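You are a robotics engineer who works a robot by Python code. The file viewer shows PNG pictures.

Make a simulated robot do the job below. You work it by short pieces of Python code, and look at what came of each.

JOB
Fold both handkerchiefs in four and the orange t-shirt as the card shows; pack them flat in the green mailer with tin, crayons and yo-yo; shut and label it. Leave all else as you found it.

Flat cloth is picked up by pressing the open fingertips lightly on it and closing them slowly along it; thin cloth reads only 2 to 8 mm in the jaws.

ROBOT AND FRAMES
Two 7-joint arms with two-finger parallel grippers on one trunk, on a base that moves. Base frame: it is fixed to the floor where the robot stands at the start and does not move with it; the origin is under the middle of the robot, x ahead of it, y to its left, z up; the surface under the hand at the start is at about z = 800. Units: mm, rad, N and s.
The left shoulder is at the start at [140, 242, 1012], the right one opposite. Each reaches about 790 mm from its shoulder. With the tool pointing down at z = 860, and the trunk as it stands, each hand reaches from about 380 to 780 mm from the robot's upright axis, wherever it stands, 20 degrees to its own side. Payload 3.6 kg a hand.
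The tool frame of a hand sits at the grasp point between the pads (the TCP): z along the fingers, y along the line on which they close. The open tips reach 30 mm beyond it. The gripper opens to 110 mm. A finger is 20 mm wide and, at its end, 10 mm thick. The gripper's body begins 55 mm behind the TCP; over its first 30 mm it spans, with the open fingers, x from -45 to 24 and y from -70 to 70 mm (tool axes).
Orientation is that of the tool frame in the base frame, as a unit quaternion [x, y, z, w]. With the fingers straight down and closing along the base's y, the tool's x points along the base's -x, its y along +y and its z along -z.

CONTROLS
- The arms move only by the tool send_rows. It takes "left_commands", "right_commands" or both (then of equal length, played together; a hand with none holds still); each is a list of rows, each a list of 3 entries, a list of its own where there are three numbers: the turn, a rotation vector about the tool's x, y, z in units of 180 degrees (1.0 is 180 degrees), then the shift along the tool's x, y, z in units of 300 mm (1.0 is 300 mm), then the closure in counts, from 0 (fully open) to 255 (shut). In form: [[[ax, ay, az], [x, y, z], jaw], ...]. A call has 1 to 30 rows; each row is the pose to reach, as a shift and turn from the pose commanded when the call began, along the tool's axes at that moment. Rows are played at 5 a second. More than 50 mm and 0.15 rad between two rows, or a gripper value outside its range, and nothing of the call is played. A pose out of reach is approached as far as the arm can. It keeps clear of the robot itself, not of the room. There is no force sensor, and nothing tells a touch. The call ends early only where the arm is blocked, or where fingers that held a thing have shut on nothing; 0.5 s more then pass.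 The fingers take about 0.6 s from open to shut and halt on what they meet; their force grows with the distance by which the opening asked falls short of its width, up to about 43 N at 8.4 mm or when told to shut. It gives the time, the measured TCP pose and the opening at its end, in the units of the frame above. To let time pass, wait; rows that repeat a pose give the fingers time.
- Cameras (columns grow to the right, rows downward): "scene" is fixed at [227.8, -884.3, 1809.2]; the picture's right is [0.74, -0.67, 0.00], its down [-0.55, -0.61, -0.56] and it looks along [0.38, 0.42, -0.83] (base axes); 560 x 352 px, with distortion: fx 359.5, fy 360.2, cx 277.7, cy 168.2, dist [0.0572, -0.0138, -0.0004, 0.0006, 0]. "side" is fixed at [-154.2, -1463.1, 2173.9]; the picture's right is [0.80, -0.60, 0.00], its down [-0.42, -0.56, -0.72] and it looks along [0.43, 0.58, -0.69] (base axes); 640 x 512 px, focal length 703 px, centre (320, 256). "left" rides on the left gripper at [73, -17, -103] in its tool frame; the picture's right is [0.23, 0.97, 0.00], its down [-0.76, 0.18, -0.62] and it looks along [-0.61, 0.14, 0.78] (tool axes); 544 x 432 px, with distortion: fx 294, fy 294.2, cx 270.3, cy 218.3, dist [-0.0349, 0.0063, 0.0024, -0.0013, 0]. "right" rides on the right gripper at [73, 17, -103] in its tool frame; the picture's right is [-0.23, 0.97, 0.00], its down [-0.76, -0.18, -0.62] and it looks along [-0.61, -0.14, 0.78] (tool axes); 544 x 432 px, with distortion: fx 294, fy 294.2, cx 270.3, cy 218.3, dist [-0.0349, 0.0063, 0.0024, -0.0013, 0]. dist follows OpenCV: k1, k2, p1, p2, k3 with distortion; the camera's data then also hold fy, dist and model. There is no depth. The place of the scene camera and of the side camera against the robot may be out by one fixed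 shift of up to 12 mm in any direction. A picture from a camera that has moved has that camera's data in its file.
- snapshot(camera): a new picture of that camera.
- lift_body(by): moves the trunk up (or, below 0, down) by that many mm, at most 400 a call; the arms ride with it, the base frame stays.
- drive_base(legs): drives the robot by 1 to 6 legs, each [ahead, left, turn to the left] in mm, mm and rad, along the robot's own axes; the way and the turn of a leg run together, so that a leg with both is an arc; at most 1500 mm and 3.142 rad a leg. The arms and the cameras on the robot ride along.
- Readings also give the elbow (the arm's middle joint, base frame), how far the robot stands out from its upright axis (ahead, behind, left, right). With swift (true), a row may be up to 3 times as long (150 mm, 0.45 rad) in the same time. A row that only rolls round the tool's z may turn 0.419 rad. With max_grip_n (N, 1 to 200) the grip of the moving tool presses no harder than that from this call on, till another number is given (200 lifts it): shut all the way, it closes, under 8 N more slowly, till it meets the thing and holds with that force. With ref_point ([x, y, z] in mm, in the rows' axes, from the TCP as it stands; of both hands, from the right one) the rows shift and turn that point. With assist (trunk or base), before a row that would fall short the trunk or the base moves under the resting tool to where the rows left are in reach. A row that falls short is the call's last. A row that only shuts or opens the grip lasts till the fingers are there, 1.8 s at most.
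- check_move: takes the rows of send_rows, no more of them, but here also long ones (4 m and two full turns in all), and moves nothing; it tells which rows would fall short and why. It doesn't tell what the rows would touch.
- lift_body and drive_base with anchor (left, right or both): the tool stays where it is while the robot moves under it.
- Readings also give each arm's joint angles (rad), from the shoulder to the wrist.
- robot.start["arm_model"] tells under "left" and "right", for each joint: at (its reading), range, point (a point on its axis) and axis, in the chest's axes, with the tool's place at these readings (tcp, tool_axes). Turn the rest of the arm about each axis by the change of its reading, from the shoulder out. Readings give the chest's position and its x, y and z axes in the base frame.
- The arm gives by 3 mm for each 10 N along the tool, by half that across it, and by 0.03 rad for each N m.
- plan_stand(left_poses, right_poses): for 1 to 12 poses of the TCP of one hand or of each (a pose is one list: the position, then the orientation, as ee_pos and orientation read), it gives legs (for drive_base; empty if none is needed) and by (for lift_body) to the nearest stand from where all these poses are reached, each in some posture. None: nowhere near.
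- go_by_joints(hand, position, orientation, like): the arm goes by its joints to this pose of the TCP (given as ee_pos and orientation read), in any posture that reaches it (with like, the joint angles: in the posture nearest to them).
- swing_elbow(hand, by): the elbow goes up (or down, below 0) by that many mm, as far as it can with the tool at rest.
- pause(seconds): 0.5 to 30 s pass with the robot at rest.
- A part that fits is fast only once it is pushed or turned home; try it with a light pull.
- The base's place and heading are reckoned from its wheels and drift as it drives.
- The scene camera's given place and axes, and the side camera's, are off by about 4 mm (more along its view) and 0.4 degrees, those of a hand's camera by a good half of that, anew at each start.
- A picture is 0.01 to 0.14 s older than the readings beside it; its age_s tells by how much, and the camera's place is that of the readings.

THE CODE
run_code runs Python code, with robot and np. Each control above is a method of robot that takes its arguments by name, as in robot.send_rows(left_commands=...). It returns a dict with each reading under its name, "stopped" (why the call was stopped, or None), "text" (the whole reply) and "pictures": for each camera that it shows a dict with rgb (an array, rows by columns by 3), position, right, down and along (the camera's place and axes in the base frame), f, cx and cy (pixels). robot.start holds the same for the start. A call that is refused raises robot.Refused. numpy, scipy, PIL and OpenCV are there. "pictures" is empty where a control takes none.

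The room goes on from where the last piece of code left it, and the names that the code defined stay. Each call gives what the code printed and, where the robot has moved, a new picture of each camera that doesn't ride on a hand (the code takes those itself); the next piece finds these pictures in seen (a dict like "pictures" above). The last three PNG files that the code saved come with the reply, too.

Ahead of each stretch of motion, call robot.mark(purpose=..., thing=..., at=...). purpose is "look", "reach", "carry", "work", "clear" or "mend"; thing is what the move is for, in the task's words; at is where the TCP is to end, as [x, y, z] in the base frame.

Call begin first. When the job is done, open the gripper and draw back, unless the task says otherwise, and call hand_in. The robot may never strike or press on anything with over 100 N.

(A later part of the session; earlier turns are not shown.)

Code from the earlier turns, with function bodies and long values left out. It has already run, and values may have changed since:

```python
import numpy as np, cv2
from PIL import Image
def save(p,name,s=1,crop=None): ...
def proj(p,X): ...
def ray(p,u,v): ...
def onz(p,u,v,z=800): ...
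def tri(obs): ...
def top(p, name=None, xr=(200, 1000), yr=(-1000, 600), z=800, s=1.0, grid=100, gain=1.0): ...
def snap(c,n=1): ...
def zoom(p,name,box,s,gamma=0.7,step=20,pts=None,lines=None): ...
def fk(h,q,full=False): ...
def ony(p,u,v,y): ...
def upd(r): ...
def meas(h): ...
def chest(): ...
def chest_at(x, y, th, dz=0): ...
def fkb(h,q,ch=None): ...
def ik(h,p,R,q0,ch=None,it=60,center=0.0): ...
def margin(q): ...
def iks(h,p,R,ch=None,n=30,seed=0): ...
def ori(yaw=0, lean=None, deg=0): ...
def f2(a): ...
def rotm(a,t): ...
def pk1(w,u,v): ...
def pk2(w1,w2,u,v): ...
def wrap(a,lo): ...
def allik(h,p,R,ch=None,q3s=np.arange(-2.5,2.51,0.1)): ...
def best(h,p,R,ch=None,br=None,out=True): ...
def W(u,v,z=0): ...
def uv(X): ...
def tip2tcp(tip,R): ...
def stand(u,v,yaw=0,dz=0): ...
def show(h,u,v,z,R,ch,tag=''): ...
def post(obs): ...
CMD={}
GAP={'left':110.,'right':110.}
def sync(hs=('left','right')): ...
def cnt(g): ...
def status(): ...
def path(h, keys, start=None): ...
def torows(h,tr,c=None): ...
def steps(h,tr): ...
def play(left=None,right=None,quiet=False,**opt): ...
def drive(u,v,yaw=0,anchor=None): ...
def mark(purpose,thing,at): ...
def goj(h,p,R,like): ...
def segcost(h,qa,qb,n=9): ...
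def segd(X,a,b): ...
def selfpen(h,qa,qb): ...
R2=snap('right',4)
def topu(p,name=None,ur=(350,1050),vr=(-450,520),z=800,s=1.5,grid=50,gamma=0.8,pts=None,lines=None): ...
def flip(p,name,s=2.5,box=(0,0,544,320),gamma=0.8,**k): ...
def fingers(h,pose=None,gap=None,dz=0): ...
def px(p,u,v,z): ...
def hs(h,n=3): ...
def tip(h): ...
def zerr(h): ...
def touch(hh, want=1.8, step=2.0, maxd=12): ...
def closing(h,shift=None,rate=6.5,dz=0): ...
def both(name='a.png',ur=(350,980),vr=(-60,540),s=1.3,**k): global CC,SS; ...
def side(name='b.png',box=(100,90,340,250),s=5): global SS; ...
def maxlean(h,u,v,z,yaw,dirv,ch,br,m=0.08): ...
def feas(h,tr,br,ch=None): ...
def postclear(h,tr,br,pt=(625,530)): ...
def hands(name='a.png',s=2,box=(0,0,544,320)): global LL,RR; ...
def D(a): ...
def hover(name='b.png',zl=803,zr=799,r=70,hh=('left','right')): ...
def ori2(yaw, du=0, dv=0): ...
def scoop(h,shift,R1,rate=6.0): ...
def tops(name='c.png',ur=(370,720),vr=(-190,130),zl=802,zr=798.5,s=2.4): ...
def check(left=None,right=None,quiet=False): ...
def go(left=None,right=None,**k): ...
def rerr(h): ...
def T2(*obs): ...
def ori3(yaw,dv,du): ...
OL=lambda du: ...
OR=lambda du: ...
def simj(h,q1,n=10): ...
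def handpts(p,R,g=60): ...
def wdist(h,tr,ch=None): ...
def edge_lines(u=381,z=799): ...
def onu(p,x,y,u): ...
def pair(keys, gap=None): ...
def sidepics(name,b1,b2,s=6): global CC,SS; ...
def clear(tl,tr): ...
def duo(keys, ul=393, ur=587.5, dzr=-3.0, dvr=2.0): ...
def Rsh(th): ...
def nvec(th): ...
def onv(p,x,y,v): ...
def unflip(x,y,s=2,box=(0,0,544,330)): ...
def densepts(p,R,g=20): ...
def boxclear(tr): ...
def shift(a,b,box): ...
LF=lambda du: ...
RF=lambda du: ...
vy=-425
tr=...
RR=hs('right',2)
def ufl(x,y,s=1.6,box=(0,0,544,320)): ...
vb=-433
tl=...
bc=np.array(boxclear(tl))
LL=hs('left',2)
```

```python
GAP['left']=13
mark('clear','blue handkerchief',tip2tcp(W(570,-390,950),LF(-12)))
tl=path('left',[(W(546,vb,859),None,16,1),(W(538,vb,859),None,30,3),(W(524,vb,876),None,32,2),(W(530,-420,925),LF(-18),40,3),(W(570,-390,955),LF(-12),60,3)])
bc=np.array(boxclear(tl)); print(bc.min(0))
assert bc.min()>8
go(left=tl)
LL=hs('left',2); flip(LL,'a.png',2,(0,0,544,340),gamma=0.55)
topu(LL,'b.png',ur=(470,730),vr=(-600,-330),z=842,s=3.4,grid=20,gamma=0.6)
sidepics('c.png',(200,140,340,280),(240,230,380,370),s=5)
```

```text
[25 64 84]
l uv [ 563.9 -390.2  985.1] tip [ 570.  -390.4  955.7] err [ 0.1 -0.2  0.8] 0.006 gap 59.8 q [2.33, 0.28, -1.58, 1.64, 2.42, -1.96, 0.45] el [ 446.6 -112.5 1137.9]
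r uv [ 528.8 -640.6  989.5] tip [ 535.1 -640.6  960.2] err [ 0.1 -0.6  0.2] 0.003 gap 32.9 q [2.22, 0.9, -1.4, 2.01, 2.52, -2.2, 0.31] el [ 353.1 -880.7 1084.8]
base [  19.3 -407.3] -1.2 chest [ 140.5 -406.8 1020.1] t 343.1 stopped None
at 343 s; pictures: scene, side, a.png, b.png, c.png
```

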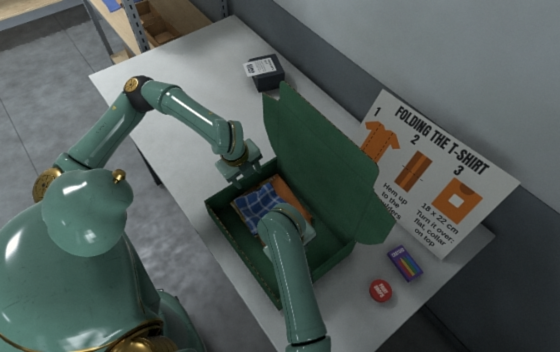

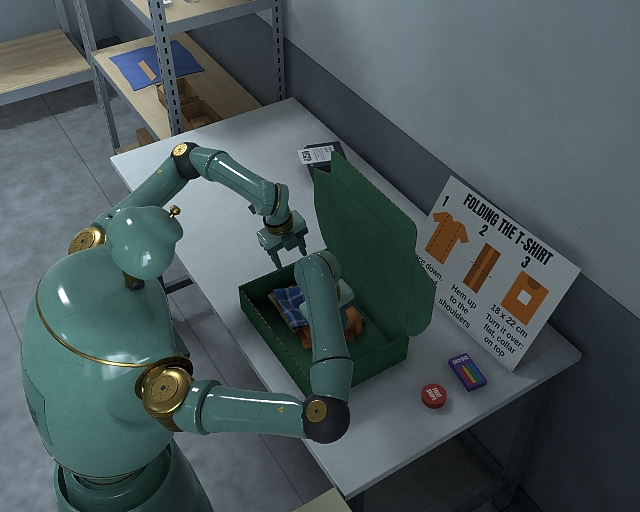

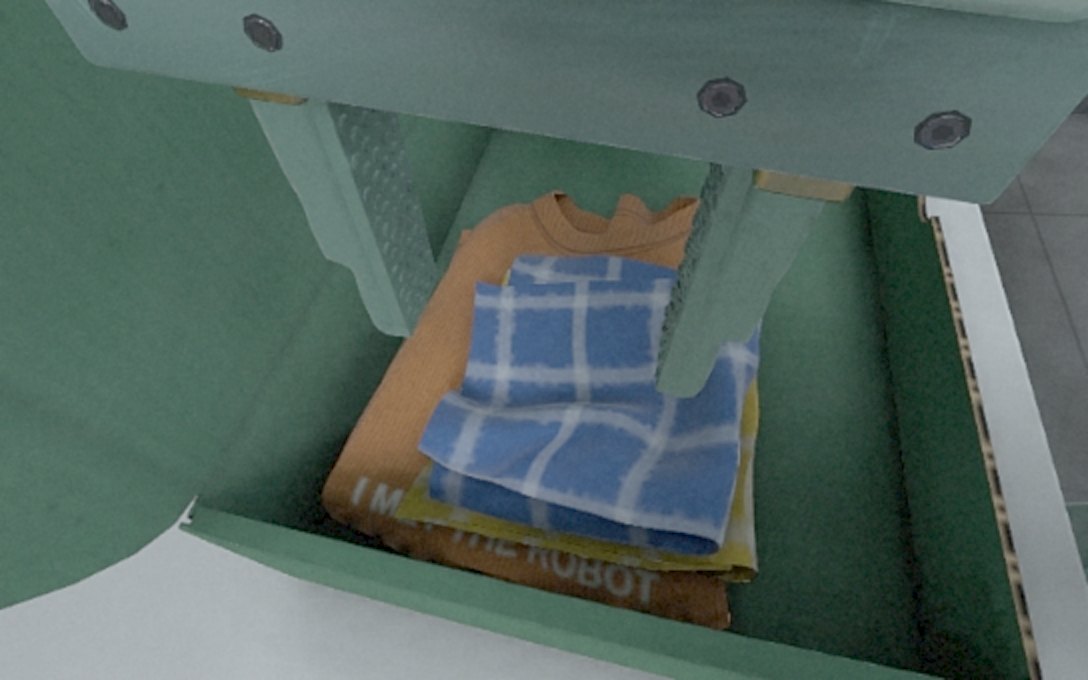

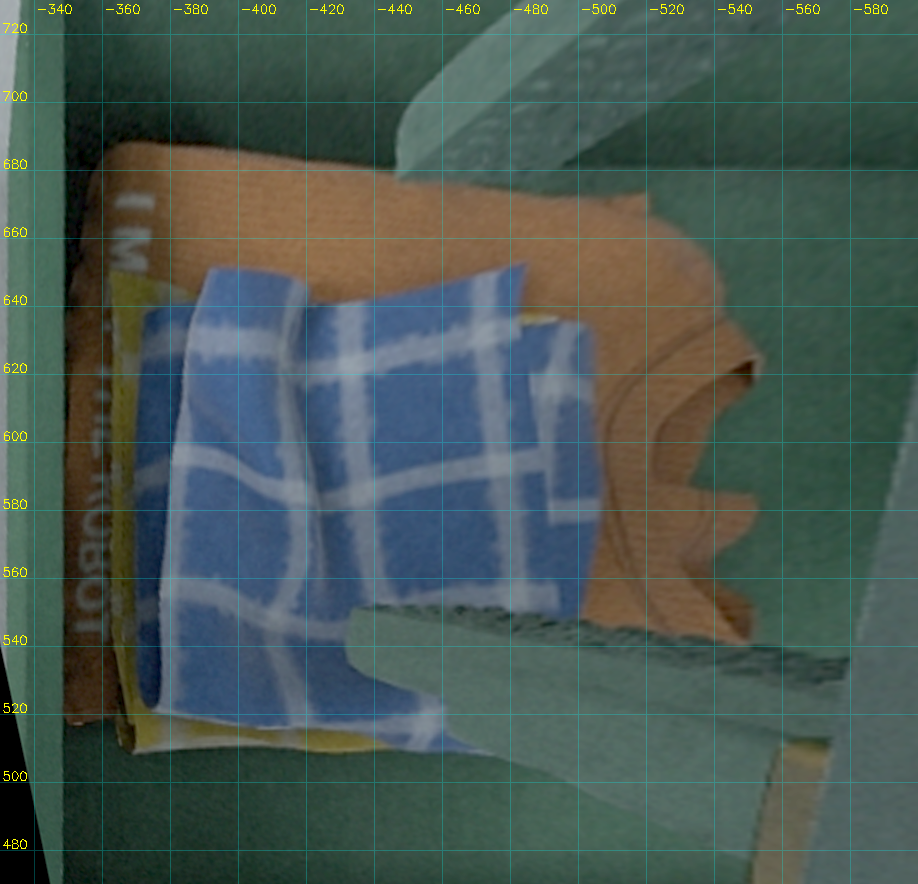

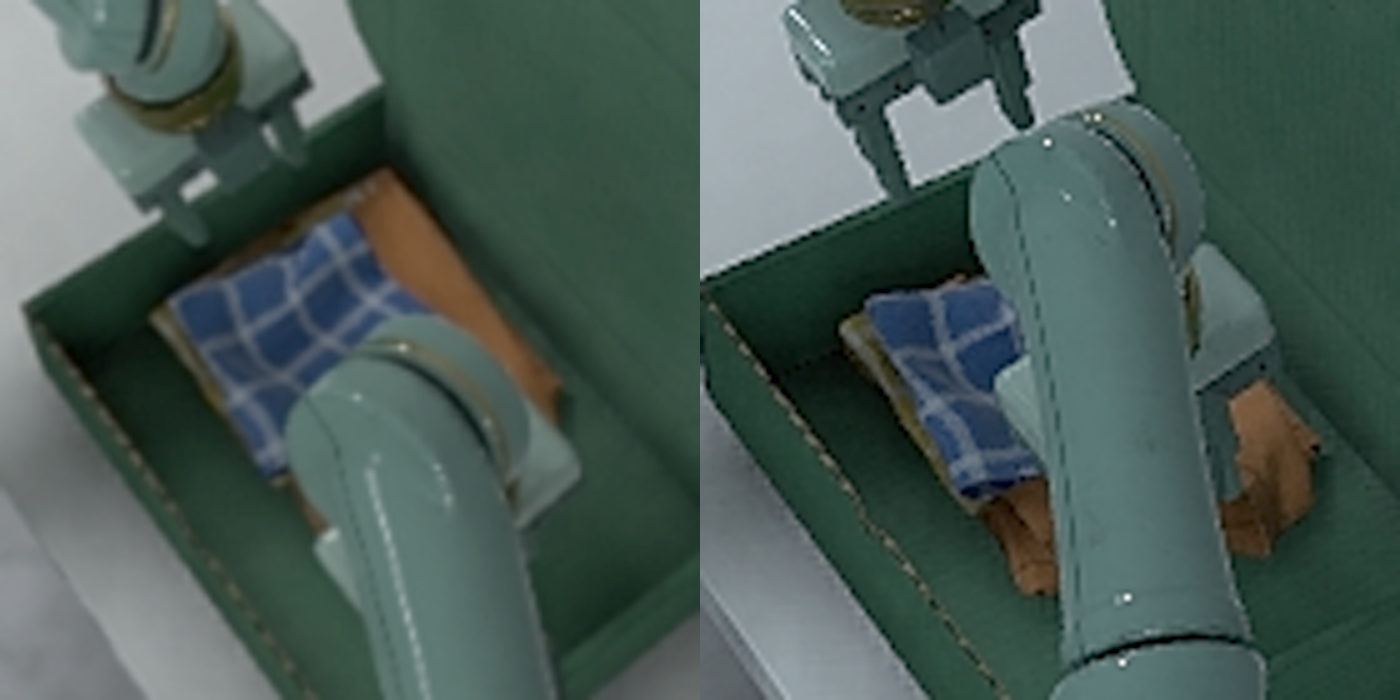

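```python
mark('reach','yo-yo',tip2tcp(W(600,-215,950),ori2(-75,-10,10)))
tl=path('left',[(W(600,-215,950),ori2(-75,-10,10),80,6)])
tr=path('right',[(W(440,-690,965),ori2(70,-6,0),80,6)])
go(left=tl,right=tr)
LL=hs('left',3); flip(LL,'a.png',2,(0,0,544,340),gamma=0.7)
topu(LL,'b.png',ur=(660,1060),vr=(-560,-160),z=815,s=2.4,grid=20)
SS=snap('side',4); zoom(SS,'c.png',(200,160,640,512),3,step=40)
```

```text
l uv [ 595.3 -210.1  979. ] tip [ 600.5 -215.4  949.9] err [ 0.5 -0.2 -0.1] 0.005 gap 79.7 q [2.23, 0.83, -1.52, 1.77, 2.4, -1.9, 0.3] el [ 386.8   41.9 1089.2]
r uv [ 437.4 -690.6  994.3] tip [ 440.4 -690.6  964.5] err [ 0.5 -0.6 -0.5] 0.002 gap 80.0 q [2.46, 1.17, -1.54, 2.23, 2.8, -2.26, 0.69] el [ 275.8 -926.5 1092. ]
base [  19.3 -407.3] -1.2 chest [ 140.7 -406.8 1020.1] t 344.7 stopped None
at 345 s; pictures: scene, side, a.png, b.png, c.png
```

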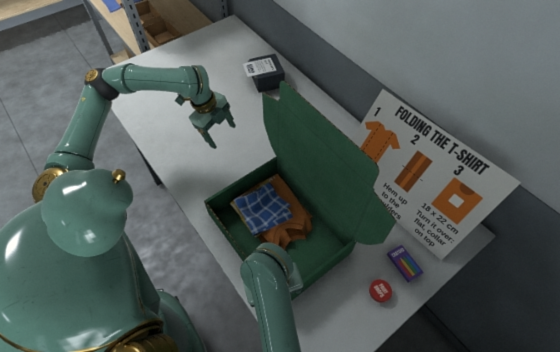

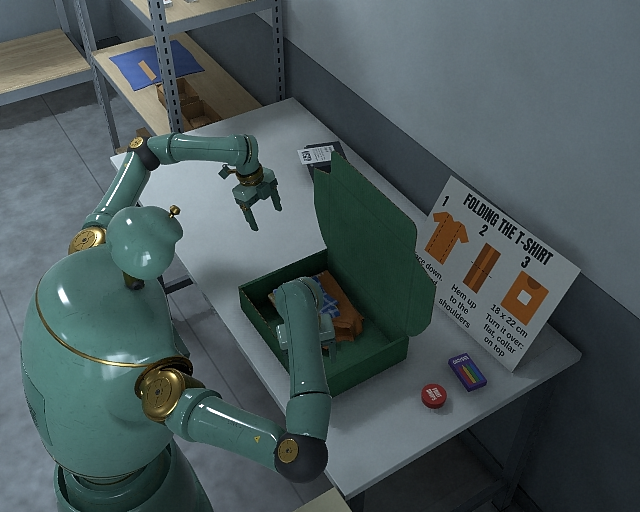

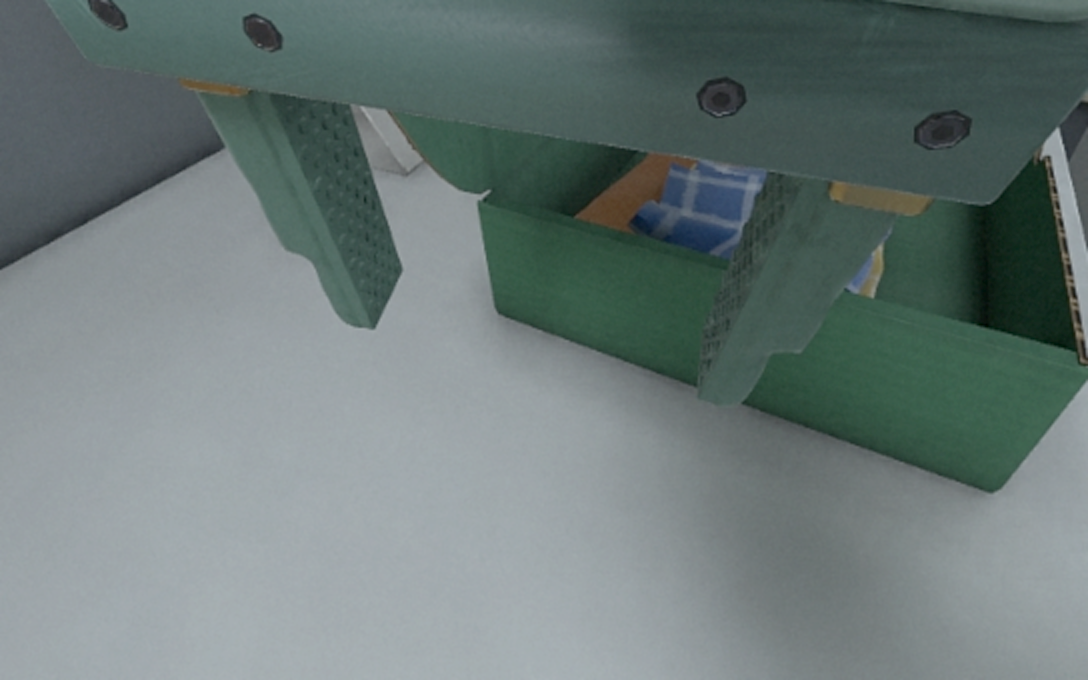

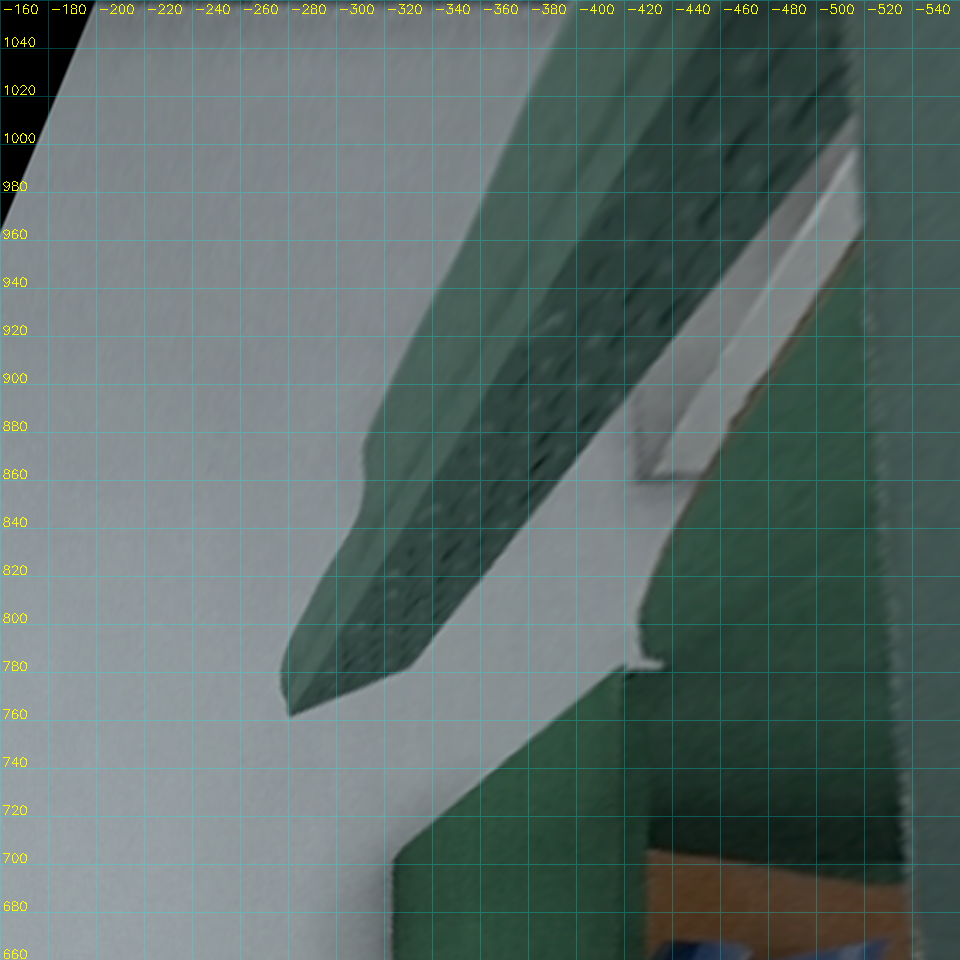

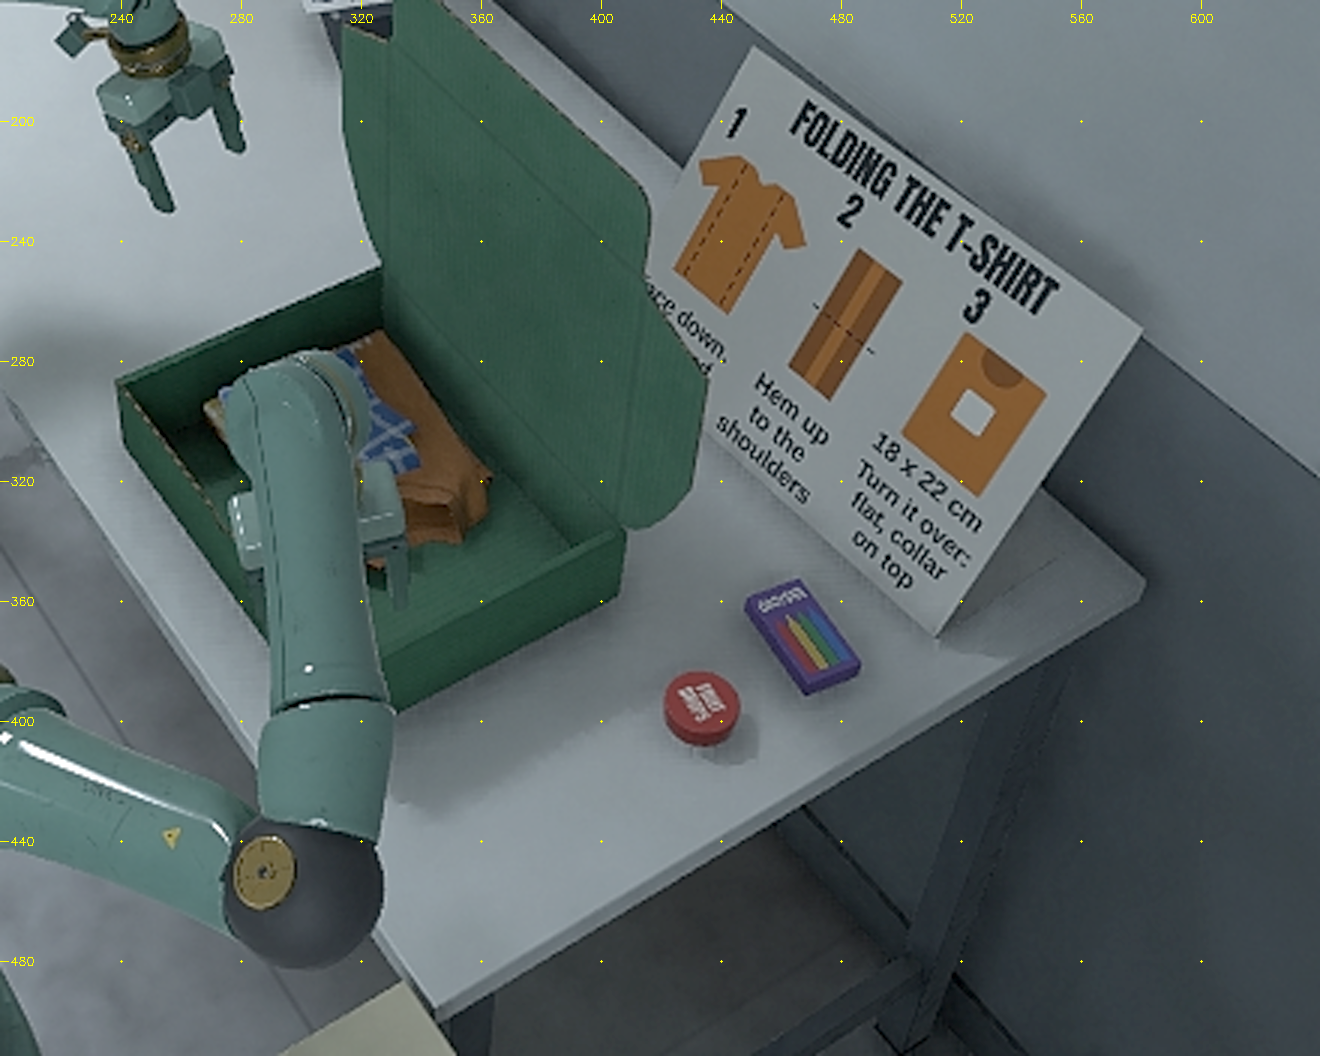

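```python
for z in (600,800,1000,1200,1400,1600): print(z,uv(onz(SS,333.5,487,z)),uv(onz(SS,293,511,z)),uv(onz(SS,352,511,z)))
print('table corner',uv(onz(SS,345.5,496,800)),uv(onz(SS,582,353,800)),'card',uv(onz(SS,511.5,372,800)),uv(onz(SS,435,303,800)))
CC=snap('scene',4)
print('card top right',T2((SS,580.5,269.5),(CC,520,183)))
Image.fromarray(np.hstack([topu(SS,None,(620,920),(-900,-660),z=820,s=2.8,grid=20),topu(CC,None,(620,920),(-900,-660),z=820,s=2.8,grid=20)])).save('a.png')
topu(R2,'b.png',ur=(760,1000),vr=(-460,-240),z=815,s=3,grid=20)
print(uv(R2['position']))
Image.fromarray(np.hstack([zoom(SS,None,(410,340,500,420),8,step=10),zoom(CC,None,(355,235,435,315),8,step=10)])).save('c.png')
```

```text
600 [ 440.4 -782.3  600. ] [ 327.2 -783.1  600. ] [ 444.6 -856.   600. ]
800 [ 381.1 -869.8  800. ] [ 282.3 -870.5  800. ] [ 384.8 -934.2  800. ]
1000 [ 321.8 -957.3 1000. ] [ 237.4 -957.9 1000. ] [  325.  -1012.3  1000. ]
1200 [  262.6 -1044.8  1200. ] [  192.5 -1045.3  1200. ] [  265.2 -1090.5  1200. ]
1400 [  203.3 -1132.3  1400. ] [  147.6 -1132.7  1400. ] [  205.3 -1168.6  1400. ]
1600 [  144.  -1219.9  1600. ] [  102.7 -1220.1  1600. ] [  145.5 -1246.7  1600. ]
table corner [ 391.5 -899.9  800. ] [1091.8 -894.4  800. ] card [ 904.5 -845.7  800. ] [ 888.6 -572.9  800. ]
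card top right ([1045.7389631779095, -839.6911367409675, 1065.6282140565997], [2.9, 2.9])
[ 495.9   25.5 1062.8]
at 345 s; pictures: a.png, b.png, c.png
```

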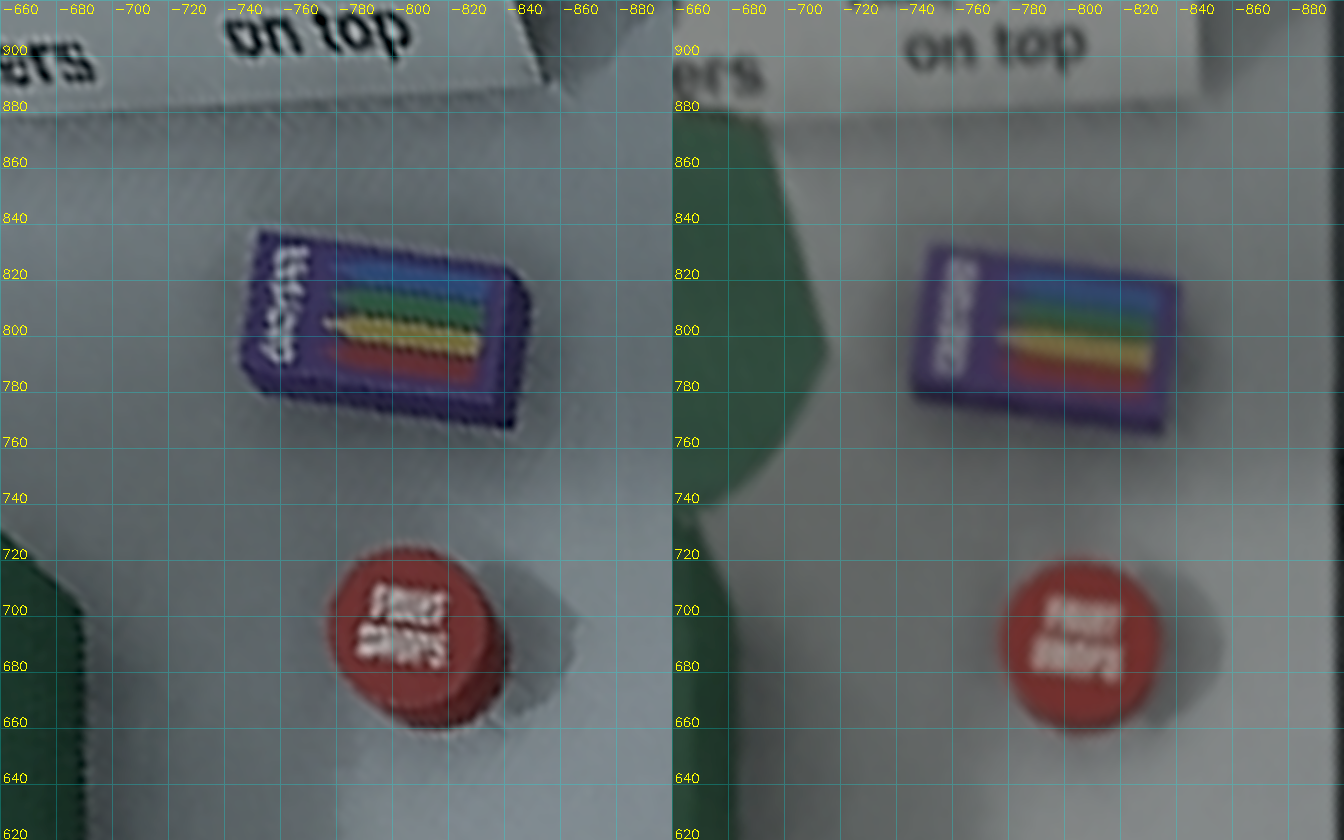

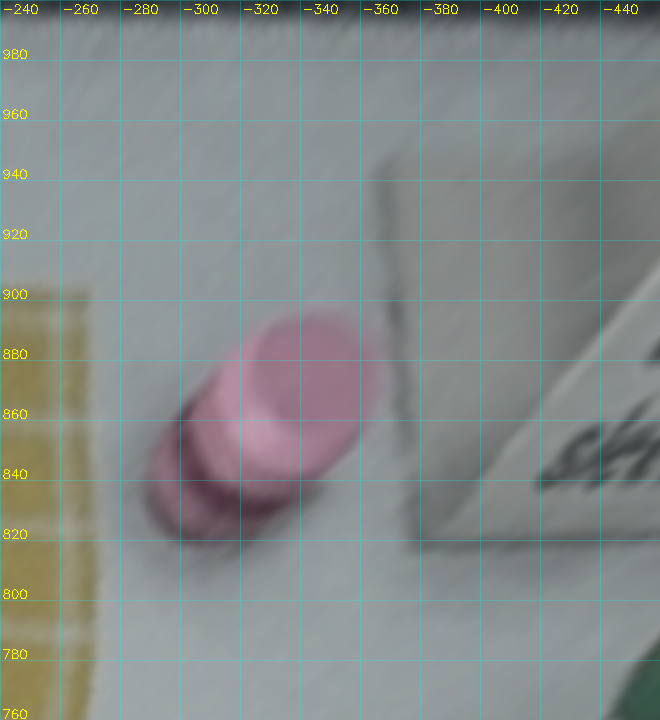

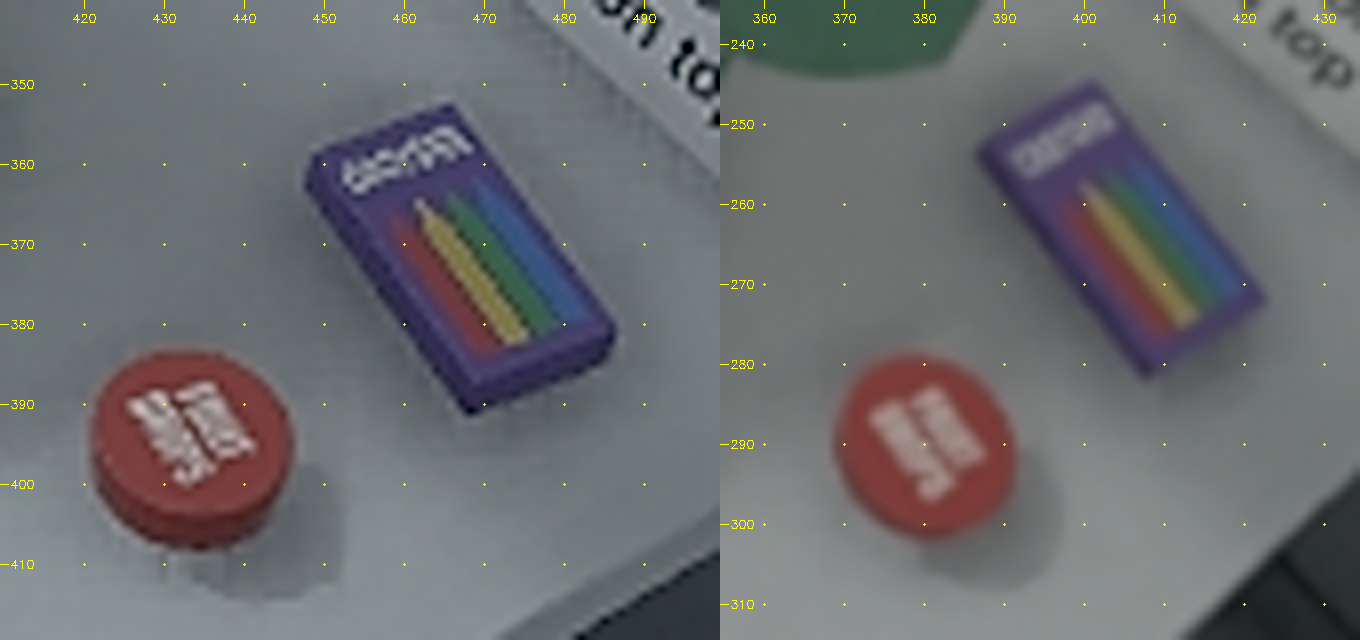

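```python
def oriL(yaw,deg):
    # lean toward the camera side (tool +x) by deg
    R0=ori(yaw); x=R0.as_matrix()[:,0]; return ori(yaw,x,deg)
mark('reach','yo-yo',tip2tcp(W(880,-350,810),oriL(-62,27)))
drive(132,-325)
def armpts(h,q,ch=None):
    p,R,ps,ax=fkb(h,q,ch); return uv(np.array([ps[3]+(ps[5]-ps[3])*t for t in np.linspace(0,1,12)]))
def flapclear(h,tr,q3,ve=-268):
    out=[]
    for p,R,g in tr:
        s=[o for o in allik(h,p,R,None,[q3]) if o[0][5]<0]
        if not s: out.append(None); continue
        A=armpts(h,s[0][0]); P=densepts(p,R,g)
        d=lambda P: np.hypot(P[:,0]-703,np.maximum(P[:,1]-ve,0)).min()
        out.append((int(d(A)),int(d(P))))
    return out
tl=path('left',[(W(790,-215,915),oriL(-66,22),None,5),(W(840,-280,870),oriL(-62,27),None,4)])
print(flapclear('left',tl,-1.55)); print(wdist('left',tl)); print(check(left=tl))
```

```text
l uv [ 700.4 -114.2  978.8] tip [ 705.8 -119.2  949.7] err [0. 0. 0.] 0.0 gap 79.7 q [2.24, 0.83, -1.52, 1.77, 2.4, -1.9, 0.31] el [ 486.3  132.  1089.2]
r uv [ 554.1 -597.5  994.6] tip [ 557.1 -597.4  964.8] err [0. 0. 0.] 0.0 gap 80.0 q [2.46, 1.16, -1.54, 2.23, 2.8, -2.26, 0.69] el [ 398.5 -837.5 1092.8]
base [ 132.7 -320.5] 0.1 chest [ 250.6 -320.9 1020.1] t 347.2 stopped None
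[(173, 91), (160, 68), (150, 47), (143, 32), (138, 31), (131, 36), (125, 40), (120, 43), (116, 45)]
[443, 459, 475, 489, 503, 513, 522, 531, 539]
True
at 347 s; pictures: scene, side
```

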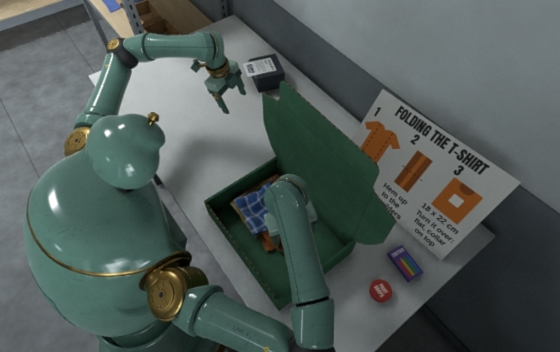

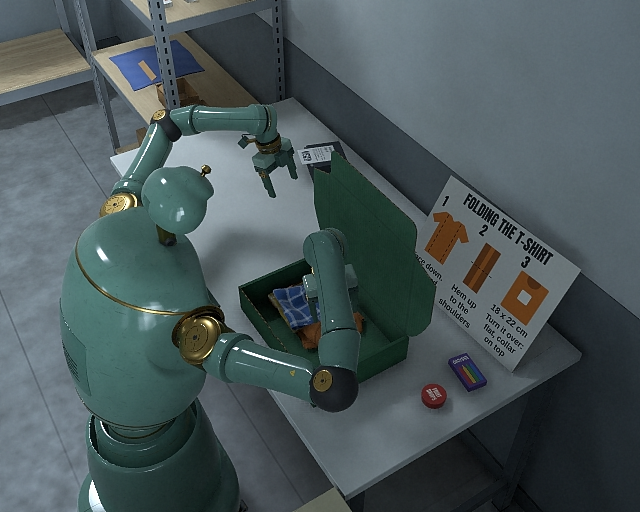

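```python
LL=hs('left',3); flip(LL,'a.png',2,(0,0,544,340),gamma=0.7)
topu(LL,'b.png',ur=(660,1060),vr=(-480,-80),z=815,s=2.4,grid=20)
```

```text
at 347 s; pictures: a.png, b.png
```

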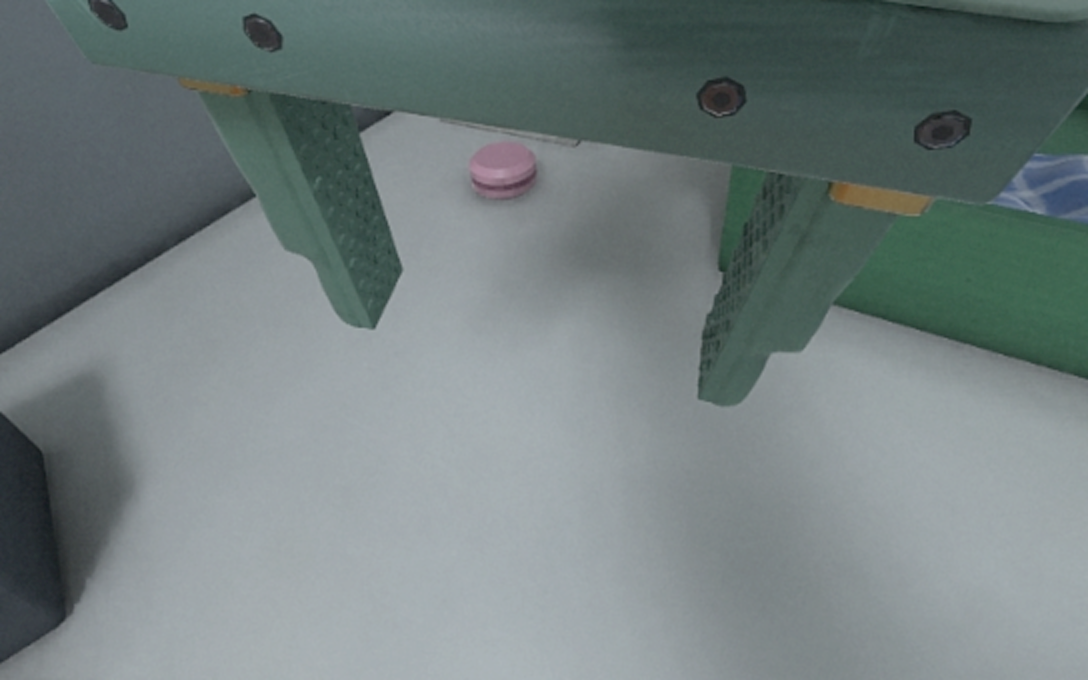

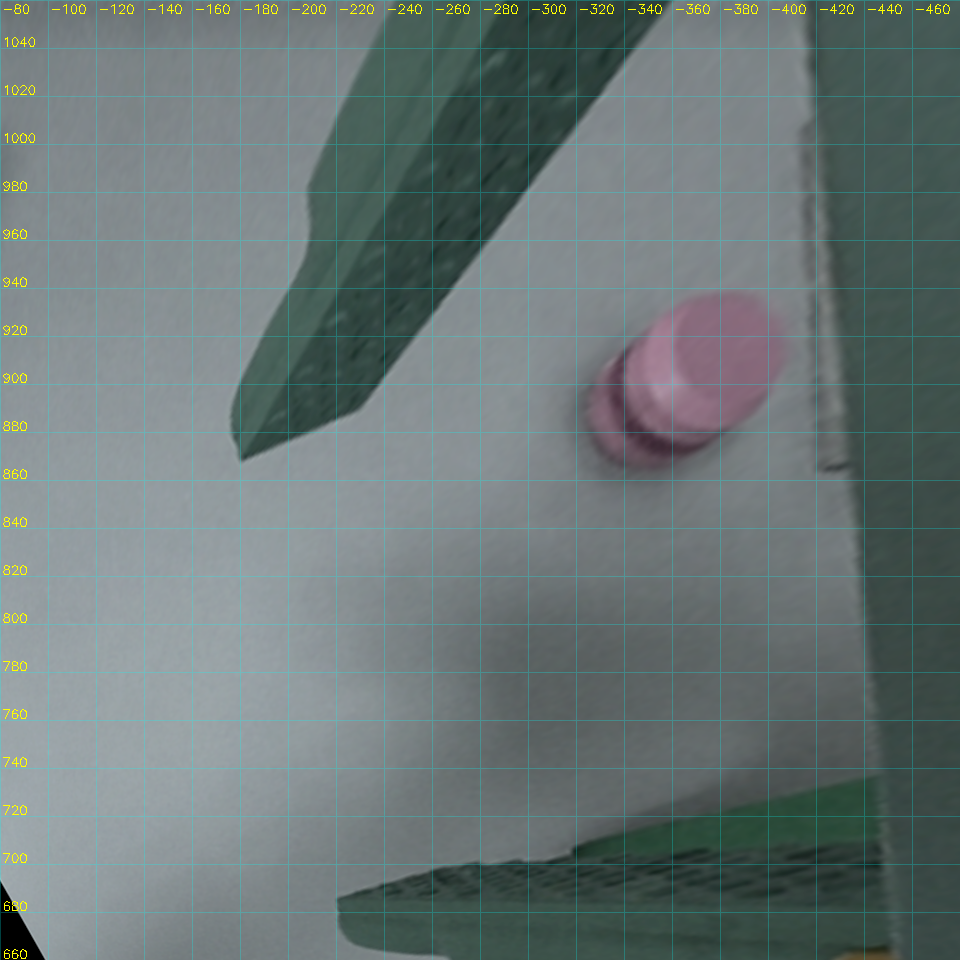

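```python
RY=oriL(-57,37); zY=RY.as_matrix()[:,2]; PY=W(900,-362,815)
# the pads are to meet the yo-yo 12 mm behind the tips
tipY=PY+10*zY
tl=path('left',[(W(800,-200,915),oriL(-64,28),84,5),(tipY-70*zY,RY,84,4)])
full=tl+path('left',[(tipY,None,None,4)],start=tl[-1])
print(uv(tipY),flapclear('left',full,-1.5)); print(wdist('left',full)); ok=check(left=full); print(ok,[int(densepts(*a)[:,2].min()) for a in full[-3:]])
if ok:
    go(left=tl)
    LL=hs('left',3); flip(LL,'a.png',2,(0,0,544,340),gamma=0.7)
    topu(LL,'b.png',ur=(820,980),vr=(-450,-290),z=830,s=5,grid=10,lines=[uv(np.array(l)) for l in fingers('left',full[-1][:2]) if len(l)==5])
    sidepics('c.png',(190,60,330,200),(230,110,370,250),s=5)
```

```text
[ 903.3 -367.   807. ] [(189, 103), (185, 87), (180, 70), (174, 56), (168, 50), (154, 52), (138, 54), (122, 51), (101, 50), (97, 55), (90, 61), (83, 67), (72, 72)]
[440, 454, 468, 482, 497, 508, 522, 539, 559, 566, 574, 582, 591]
True [828, 814, 800]
l uv [ 869.6 -316.4  887.1] tip [ 879.2 -331.6  863.1] err [-0.9  0.2  0.2] 0.007 gap 82.8 q [1.89, 0.2, -1.41, 0.96, 1.98, -1.25, 0.07] el [ 579.2  -45.6 1010.1]
r uv [ 553.9 -597.4  994.9] tip [ 556.9 -597.3  965.1] err [-0.2  0.1  0.3] 0.0 gap 80.0 q [2.46, 1.16, -1.54, 2.23, 2.81, -2.26, 0.69] el [ 398.5 -837.5 1092.8]
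base [ 132.7 -320.5] 0.1 chest [ 250.8 -321.1 1019.5] t 349.5 stopped None
at 349 s; pictures: scene, side, a.png, b.png, c.png
```

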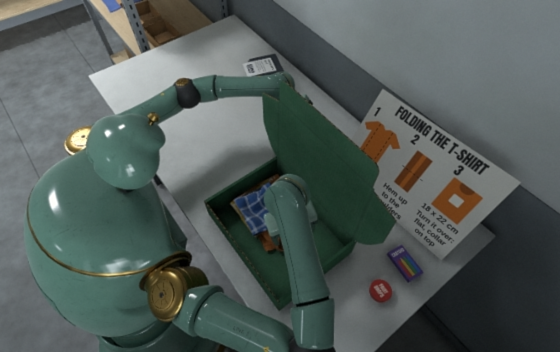

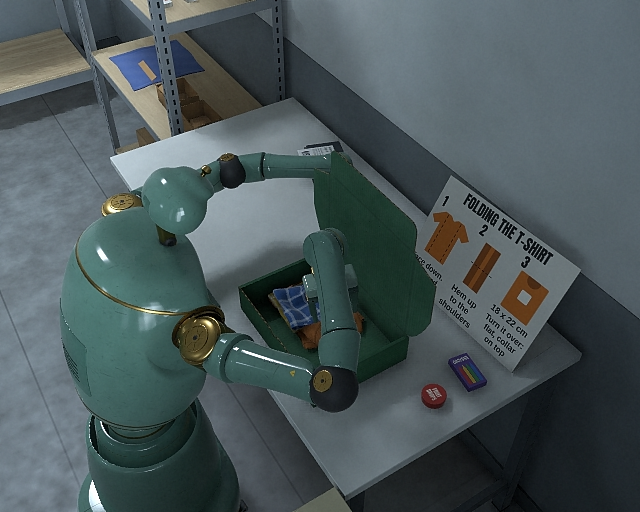

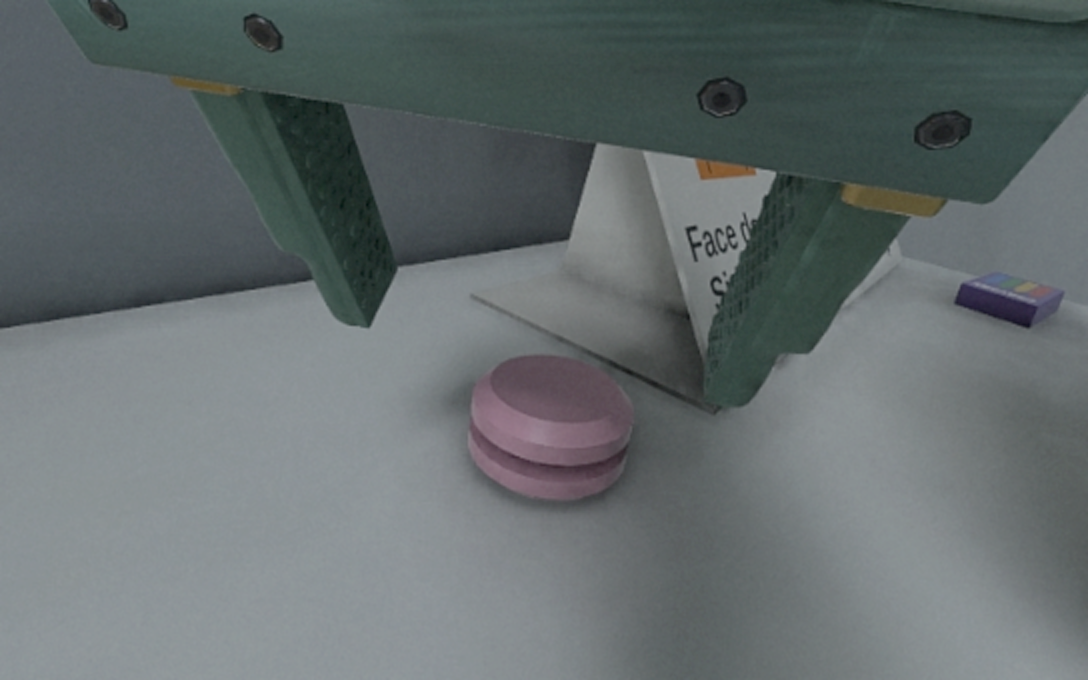

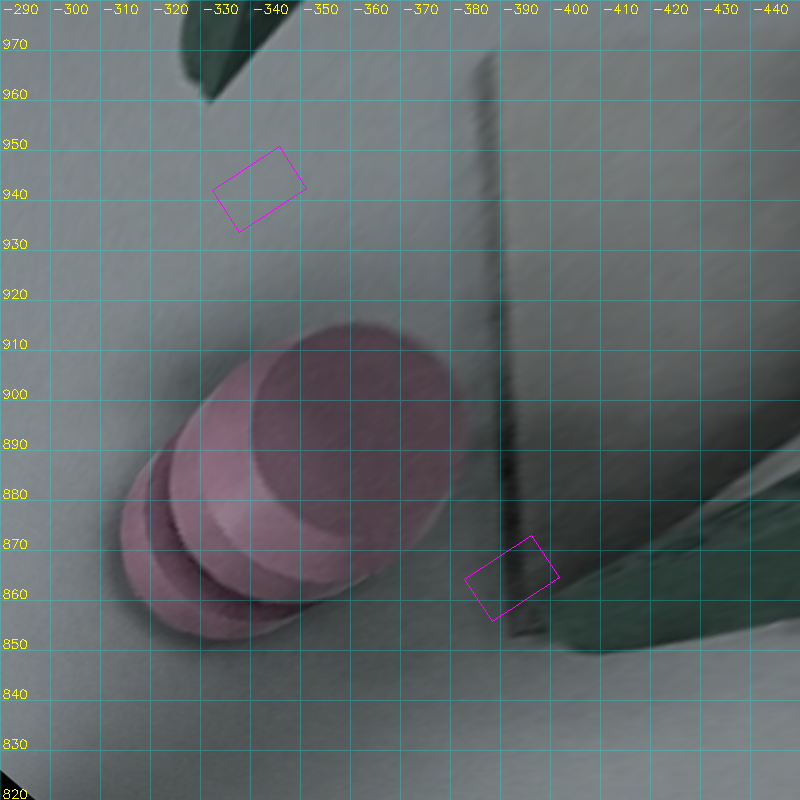

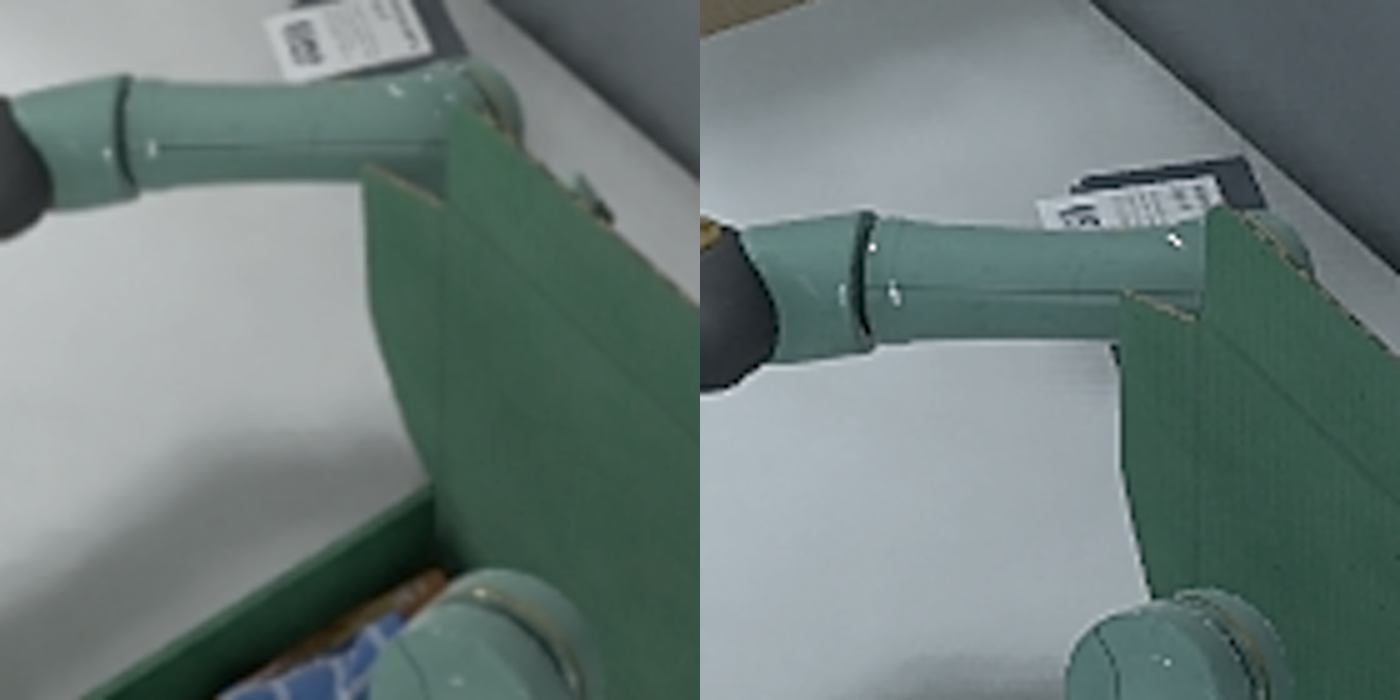

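```python
tipY=W(894,-362,818)+11*zY
mark('reach','yo-yo',tip2tcp(tipY,RY))
go(left=path('left',[(tipY-25*zY,None,80,3),(tipY,None,76,3)]),quiet=True); print(zerr('left'))
play(left=path('left',[(None,None,0,1),(None,None,0,2)]),max_grip_n=15)
LL=hs('left',2); flip(LL,'a.png',2,(0,0,544,340),gamma=0.7)
```

```text
0.0
l uv [ 887.3 -352.6  833.7] tip [ 897.  -367.8  809.7] err [-0.5 -0.2  0.5] 0.005 gap 53.0 q [1.8, 0.01, -1.38, 0.68, 1.92, -1.18, -0.09] el [ 579.2 -104.   984. ]
r uv [ 554.1 -597.6  994.7] tip [ 557.1 -597.5  964.9] err [ 0.  -0.1  0.1] 0.0 gap 80.0 q [2.46, 1.16, -1.54, 2.23, 2.81, -2.26, 0.69] el [ 398.7 -837.6 1091.9]
base [ 132.7 -320.5] 0.1 chest [ 251.1 -321.2 1019.4] t 353.4 stopped None
at 353 s; pictures: scene, side, a.png
```

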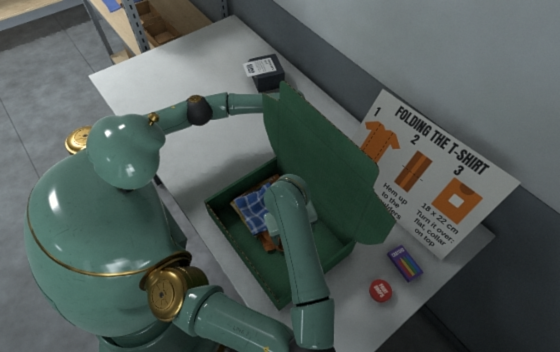

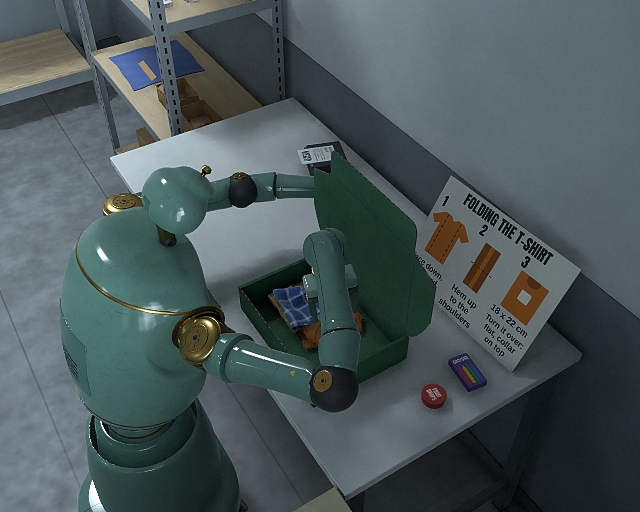

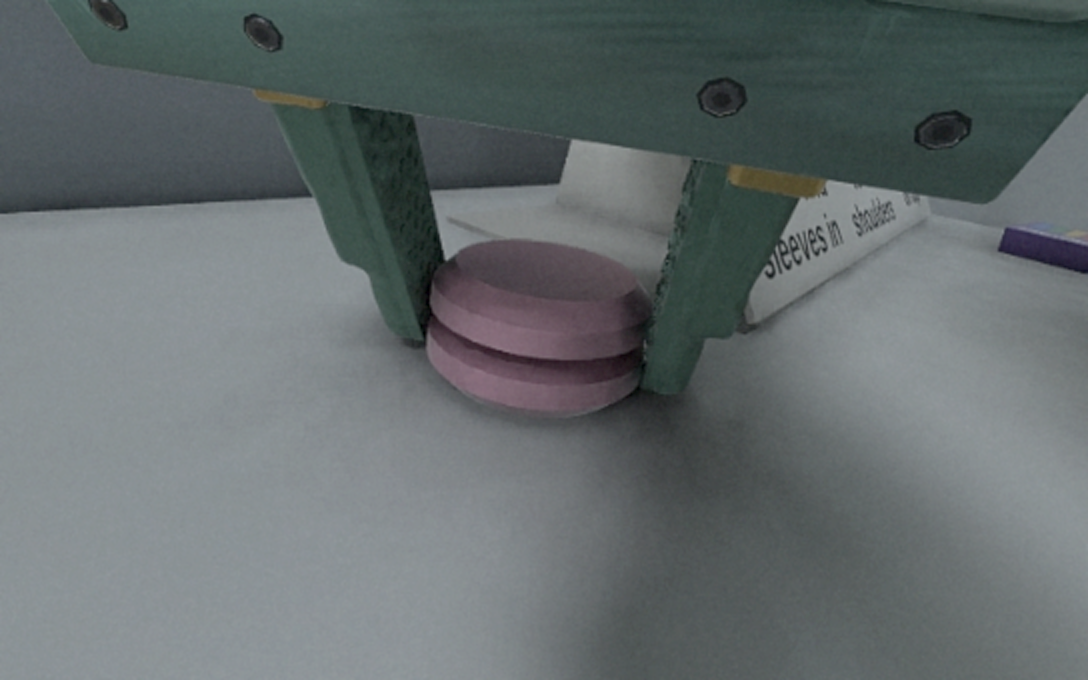

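```python
mark('carry','yo-yo',tip2tcp(W(575,-628,810),oriL(-75,24)))
tl=path('left',[(W(880,-335,850),None,None,3),(W(800,-195,915),oriL(-64,28),None,5),(W(690,-160,945),oriL(-72,22),None,3),(W(580,-270,950),oriL(-75,22),None,4)])
print(flapclear('left',tl,-1.45))
go(left=tl,quiet=True)
drive(125,-497)
tl=path('left',[(W(575,-600,925),oriL(-75,24),None,5),(W(575,-626,875),None,None,3)])
tr=path('right',[(W(640,-835,935),ori2(25,-4,0),None,5),(W(692,-817,880),ori2(0,0,0),None,3)])
print(min(clear(tl,tr)),np.array(boxclear(tl)).min(0)); print(check(tl,tr))
LL=hs('left',2); RR=hs('right',2)
Image.fromarray(np.vstack([flip(LL,None,1.6,(0,0,544,320),gamma=0.6),flip(RR,None,1.6,(0,0,544,320),gamma=0.6)])).save('b.png')
```

```text
[(81, 63), (90, 57), (99, 49), (111, 48), (128, 55), (145, 59), (162, 58), (173, 54), (179, 58), (186, 80), (190, 97), (191, 98), (183, 85), (172, 60), (163, 53)]
Traceback (most recent call last):
  File "code158", line 4, in <module>
    go(left=tl,quiet=True)
    ~~^^^^^^^^^^^^^^^^^^^^
  File "code66", line 13, in go
    if not check(left,right): raise SystemExit('not played')
           ~~~~~^^^^^^^^^^^^
  File "code66", line 7, in check
    a,b=steps(h,tr); assert a<49.9 and b<0.1495,(h,a,b)
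                            ^^^^^^^^^^^^^^^^^^^
AssertionError: ('left', np.float64(51.01327254932367), 0.058160617558176794)
at 353 s; pictures: none, as the robot has not moved
```

```python
def flow(h,keys,v=40,w=0.125,n=None,start=None,ease=True):
    # keys: (tip point,R,gap); rows are timed evenly along the path, slower at both ends
    st=start or (CMD[h][0],CMD[h][1],GAP[h]); p,R=st[0]+30*st[1].as_matrix()[:,2],st[1]; ks=[]
    for k in keys:
        p1=p if k[0] is None else np.array(k[0],float); R1=R if k[1] is None else k[1]
        m=max(np.linalg.norm(p1-p)/v,(R1*R.inv()).magnitude()/w,0.3); ks.append((k[0],k[1],k[2],max(2,int(round(m*10))))); p,R=p1,R1
    d=[st]+path(h,ks,start=st)
    s=np.r_[0,np.cumsum([max(np.linalg.norm(a[0]-b[0])/v,(a[1]*b[1].inv()).magnitude()/w,0.02) for a,b in zip(d[:-1],d[1:])])]
    N=n or int(np.ceil(s[-1]+(1.0 if ease else 0))); wt=np.ones(N)
    if ease and N>2: wt[0]=wt[-1]=0.5
    t=np.cumsum(wt)/wt.sum()*s[-1]
    return [d[min(int(np.searchsorted(s,x-1e-9)),len(d)-1)] for x in t]
def flow2(kl,kr,**k):
    n=max(len(flow('left',kl,**k)),len(flow('right',kr,**k))); return dict(left=flow('left',kl,n=n,**k),right=flow('right',kr,n=n,**k))
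tl=flow('left',[(W(880,-335,850),None,None),(W(800,-195,915),oriL(-64,28),None),(W(690,-160,945),oriL(-72,22),None),(W(580,-270,950),oriL(-75,22),None)])
print(flapclear('left',tl,-1.45))
go(left=tl,quiet=True)
drive(125,-497)
LL=hs('left',2); RR=hs('right',2)
Image.fromarray(np.vstack([flip(LL,None,1.6,(0,0,544,320),gamma=0.6),flip(RR,None,1.6,(0,0,544,320),gamma=0.6)])).save('b.png')
topu(LL,'a.png',ur=(420,740),vr=(-740,-440),z=803,s=2.8,grid=20,gamma=0.6)
```

```text
[(84, 61), (100, 48), (118, 50), (136, 57), (154, 59), (171, 55), (178, 56), (184, 73), (189, 93), (191, 99), (184, 86), (173, 63), (165, 50), (163, 53)]
l uv [ 569.7 -433.6  978.2] tip [ 572.6 -444.5  950.4] err [0. 0. 0.] 0.0 gap 53.0 q [2.26, 0.67, -1.44, 2.14, 2.38, -1.58, 0.68] el [ 507.   -82.1 1104.9]
r uv [ 547.  -772.4  994.6] tip [ 550.  -772.3  964.8] err [0. 0. 0.] 0.0 gap 80.0 q [2.46, 1.16, -1.54, 2.23, 2.81, -2.26, 0.69] el [  392.8 -1011.5  1092. ]
base [ 121.6 -496.7] 0.5 chest [ 244.3 -496.  1018.8] t 358.5 stopped None
at 359 s; pictures: scene, side, b.png, a.png
```

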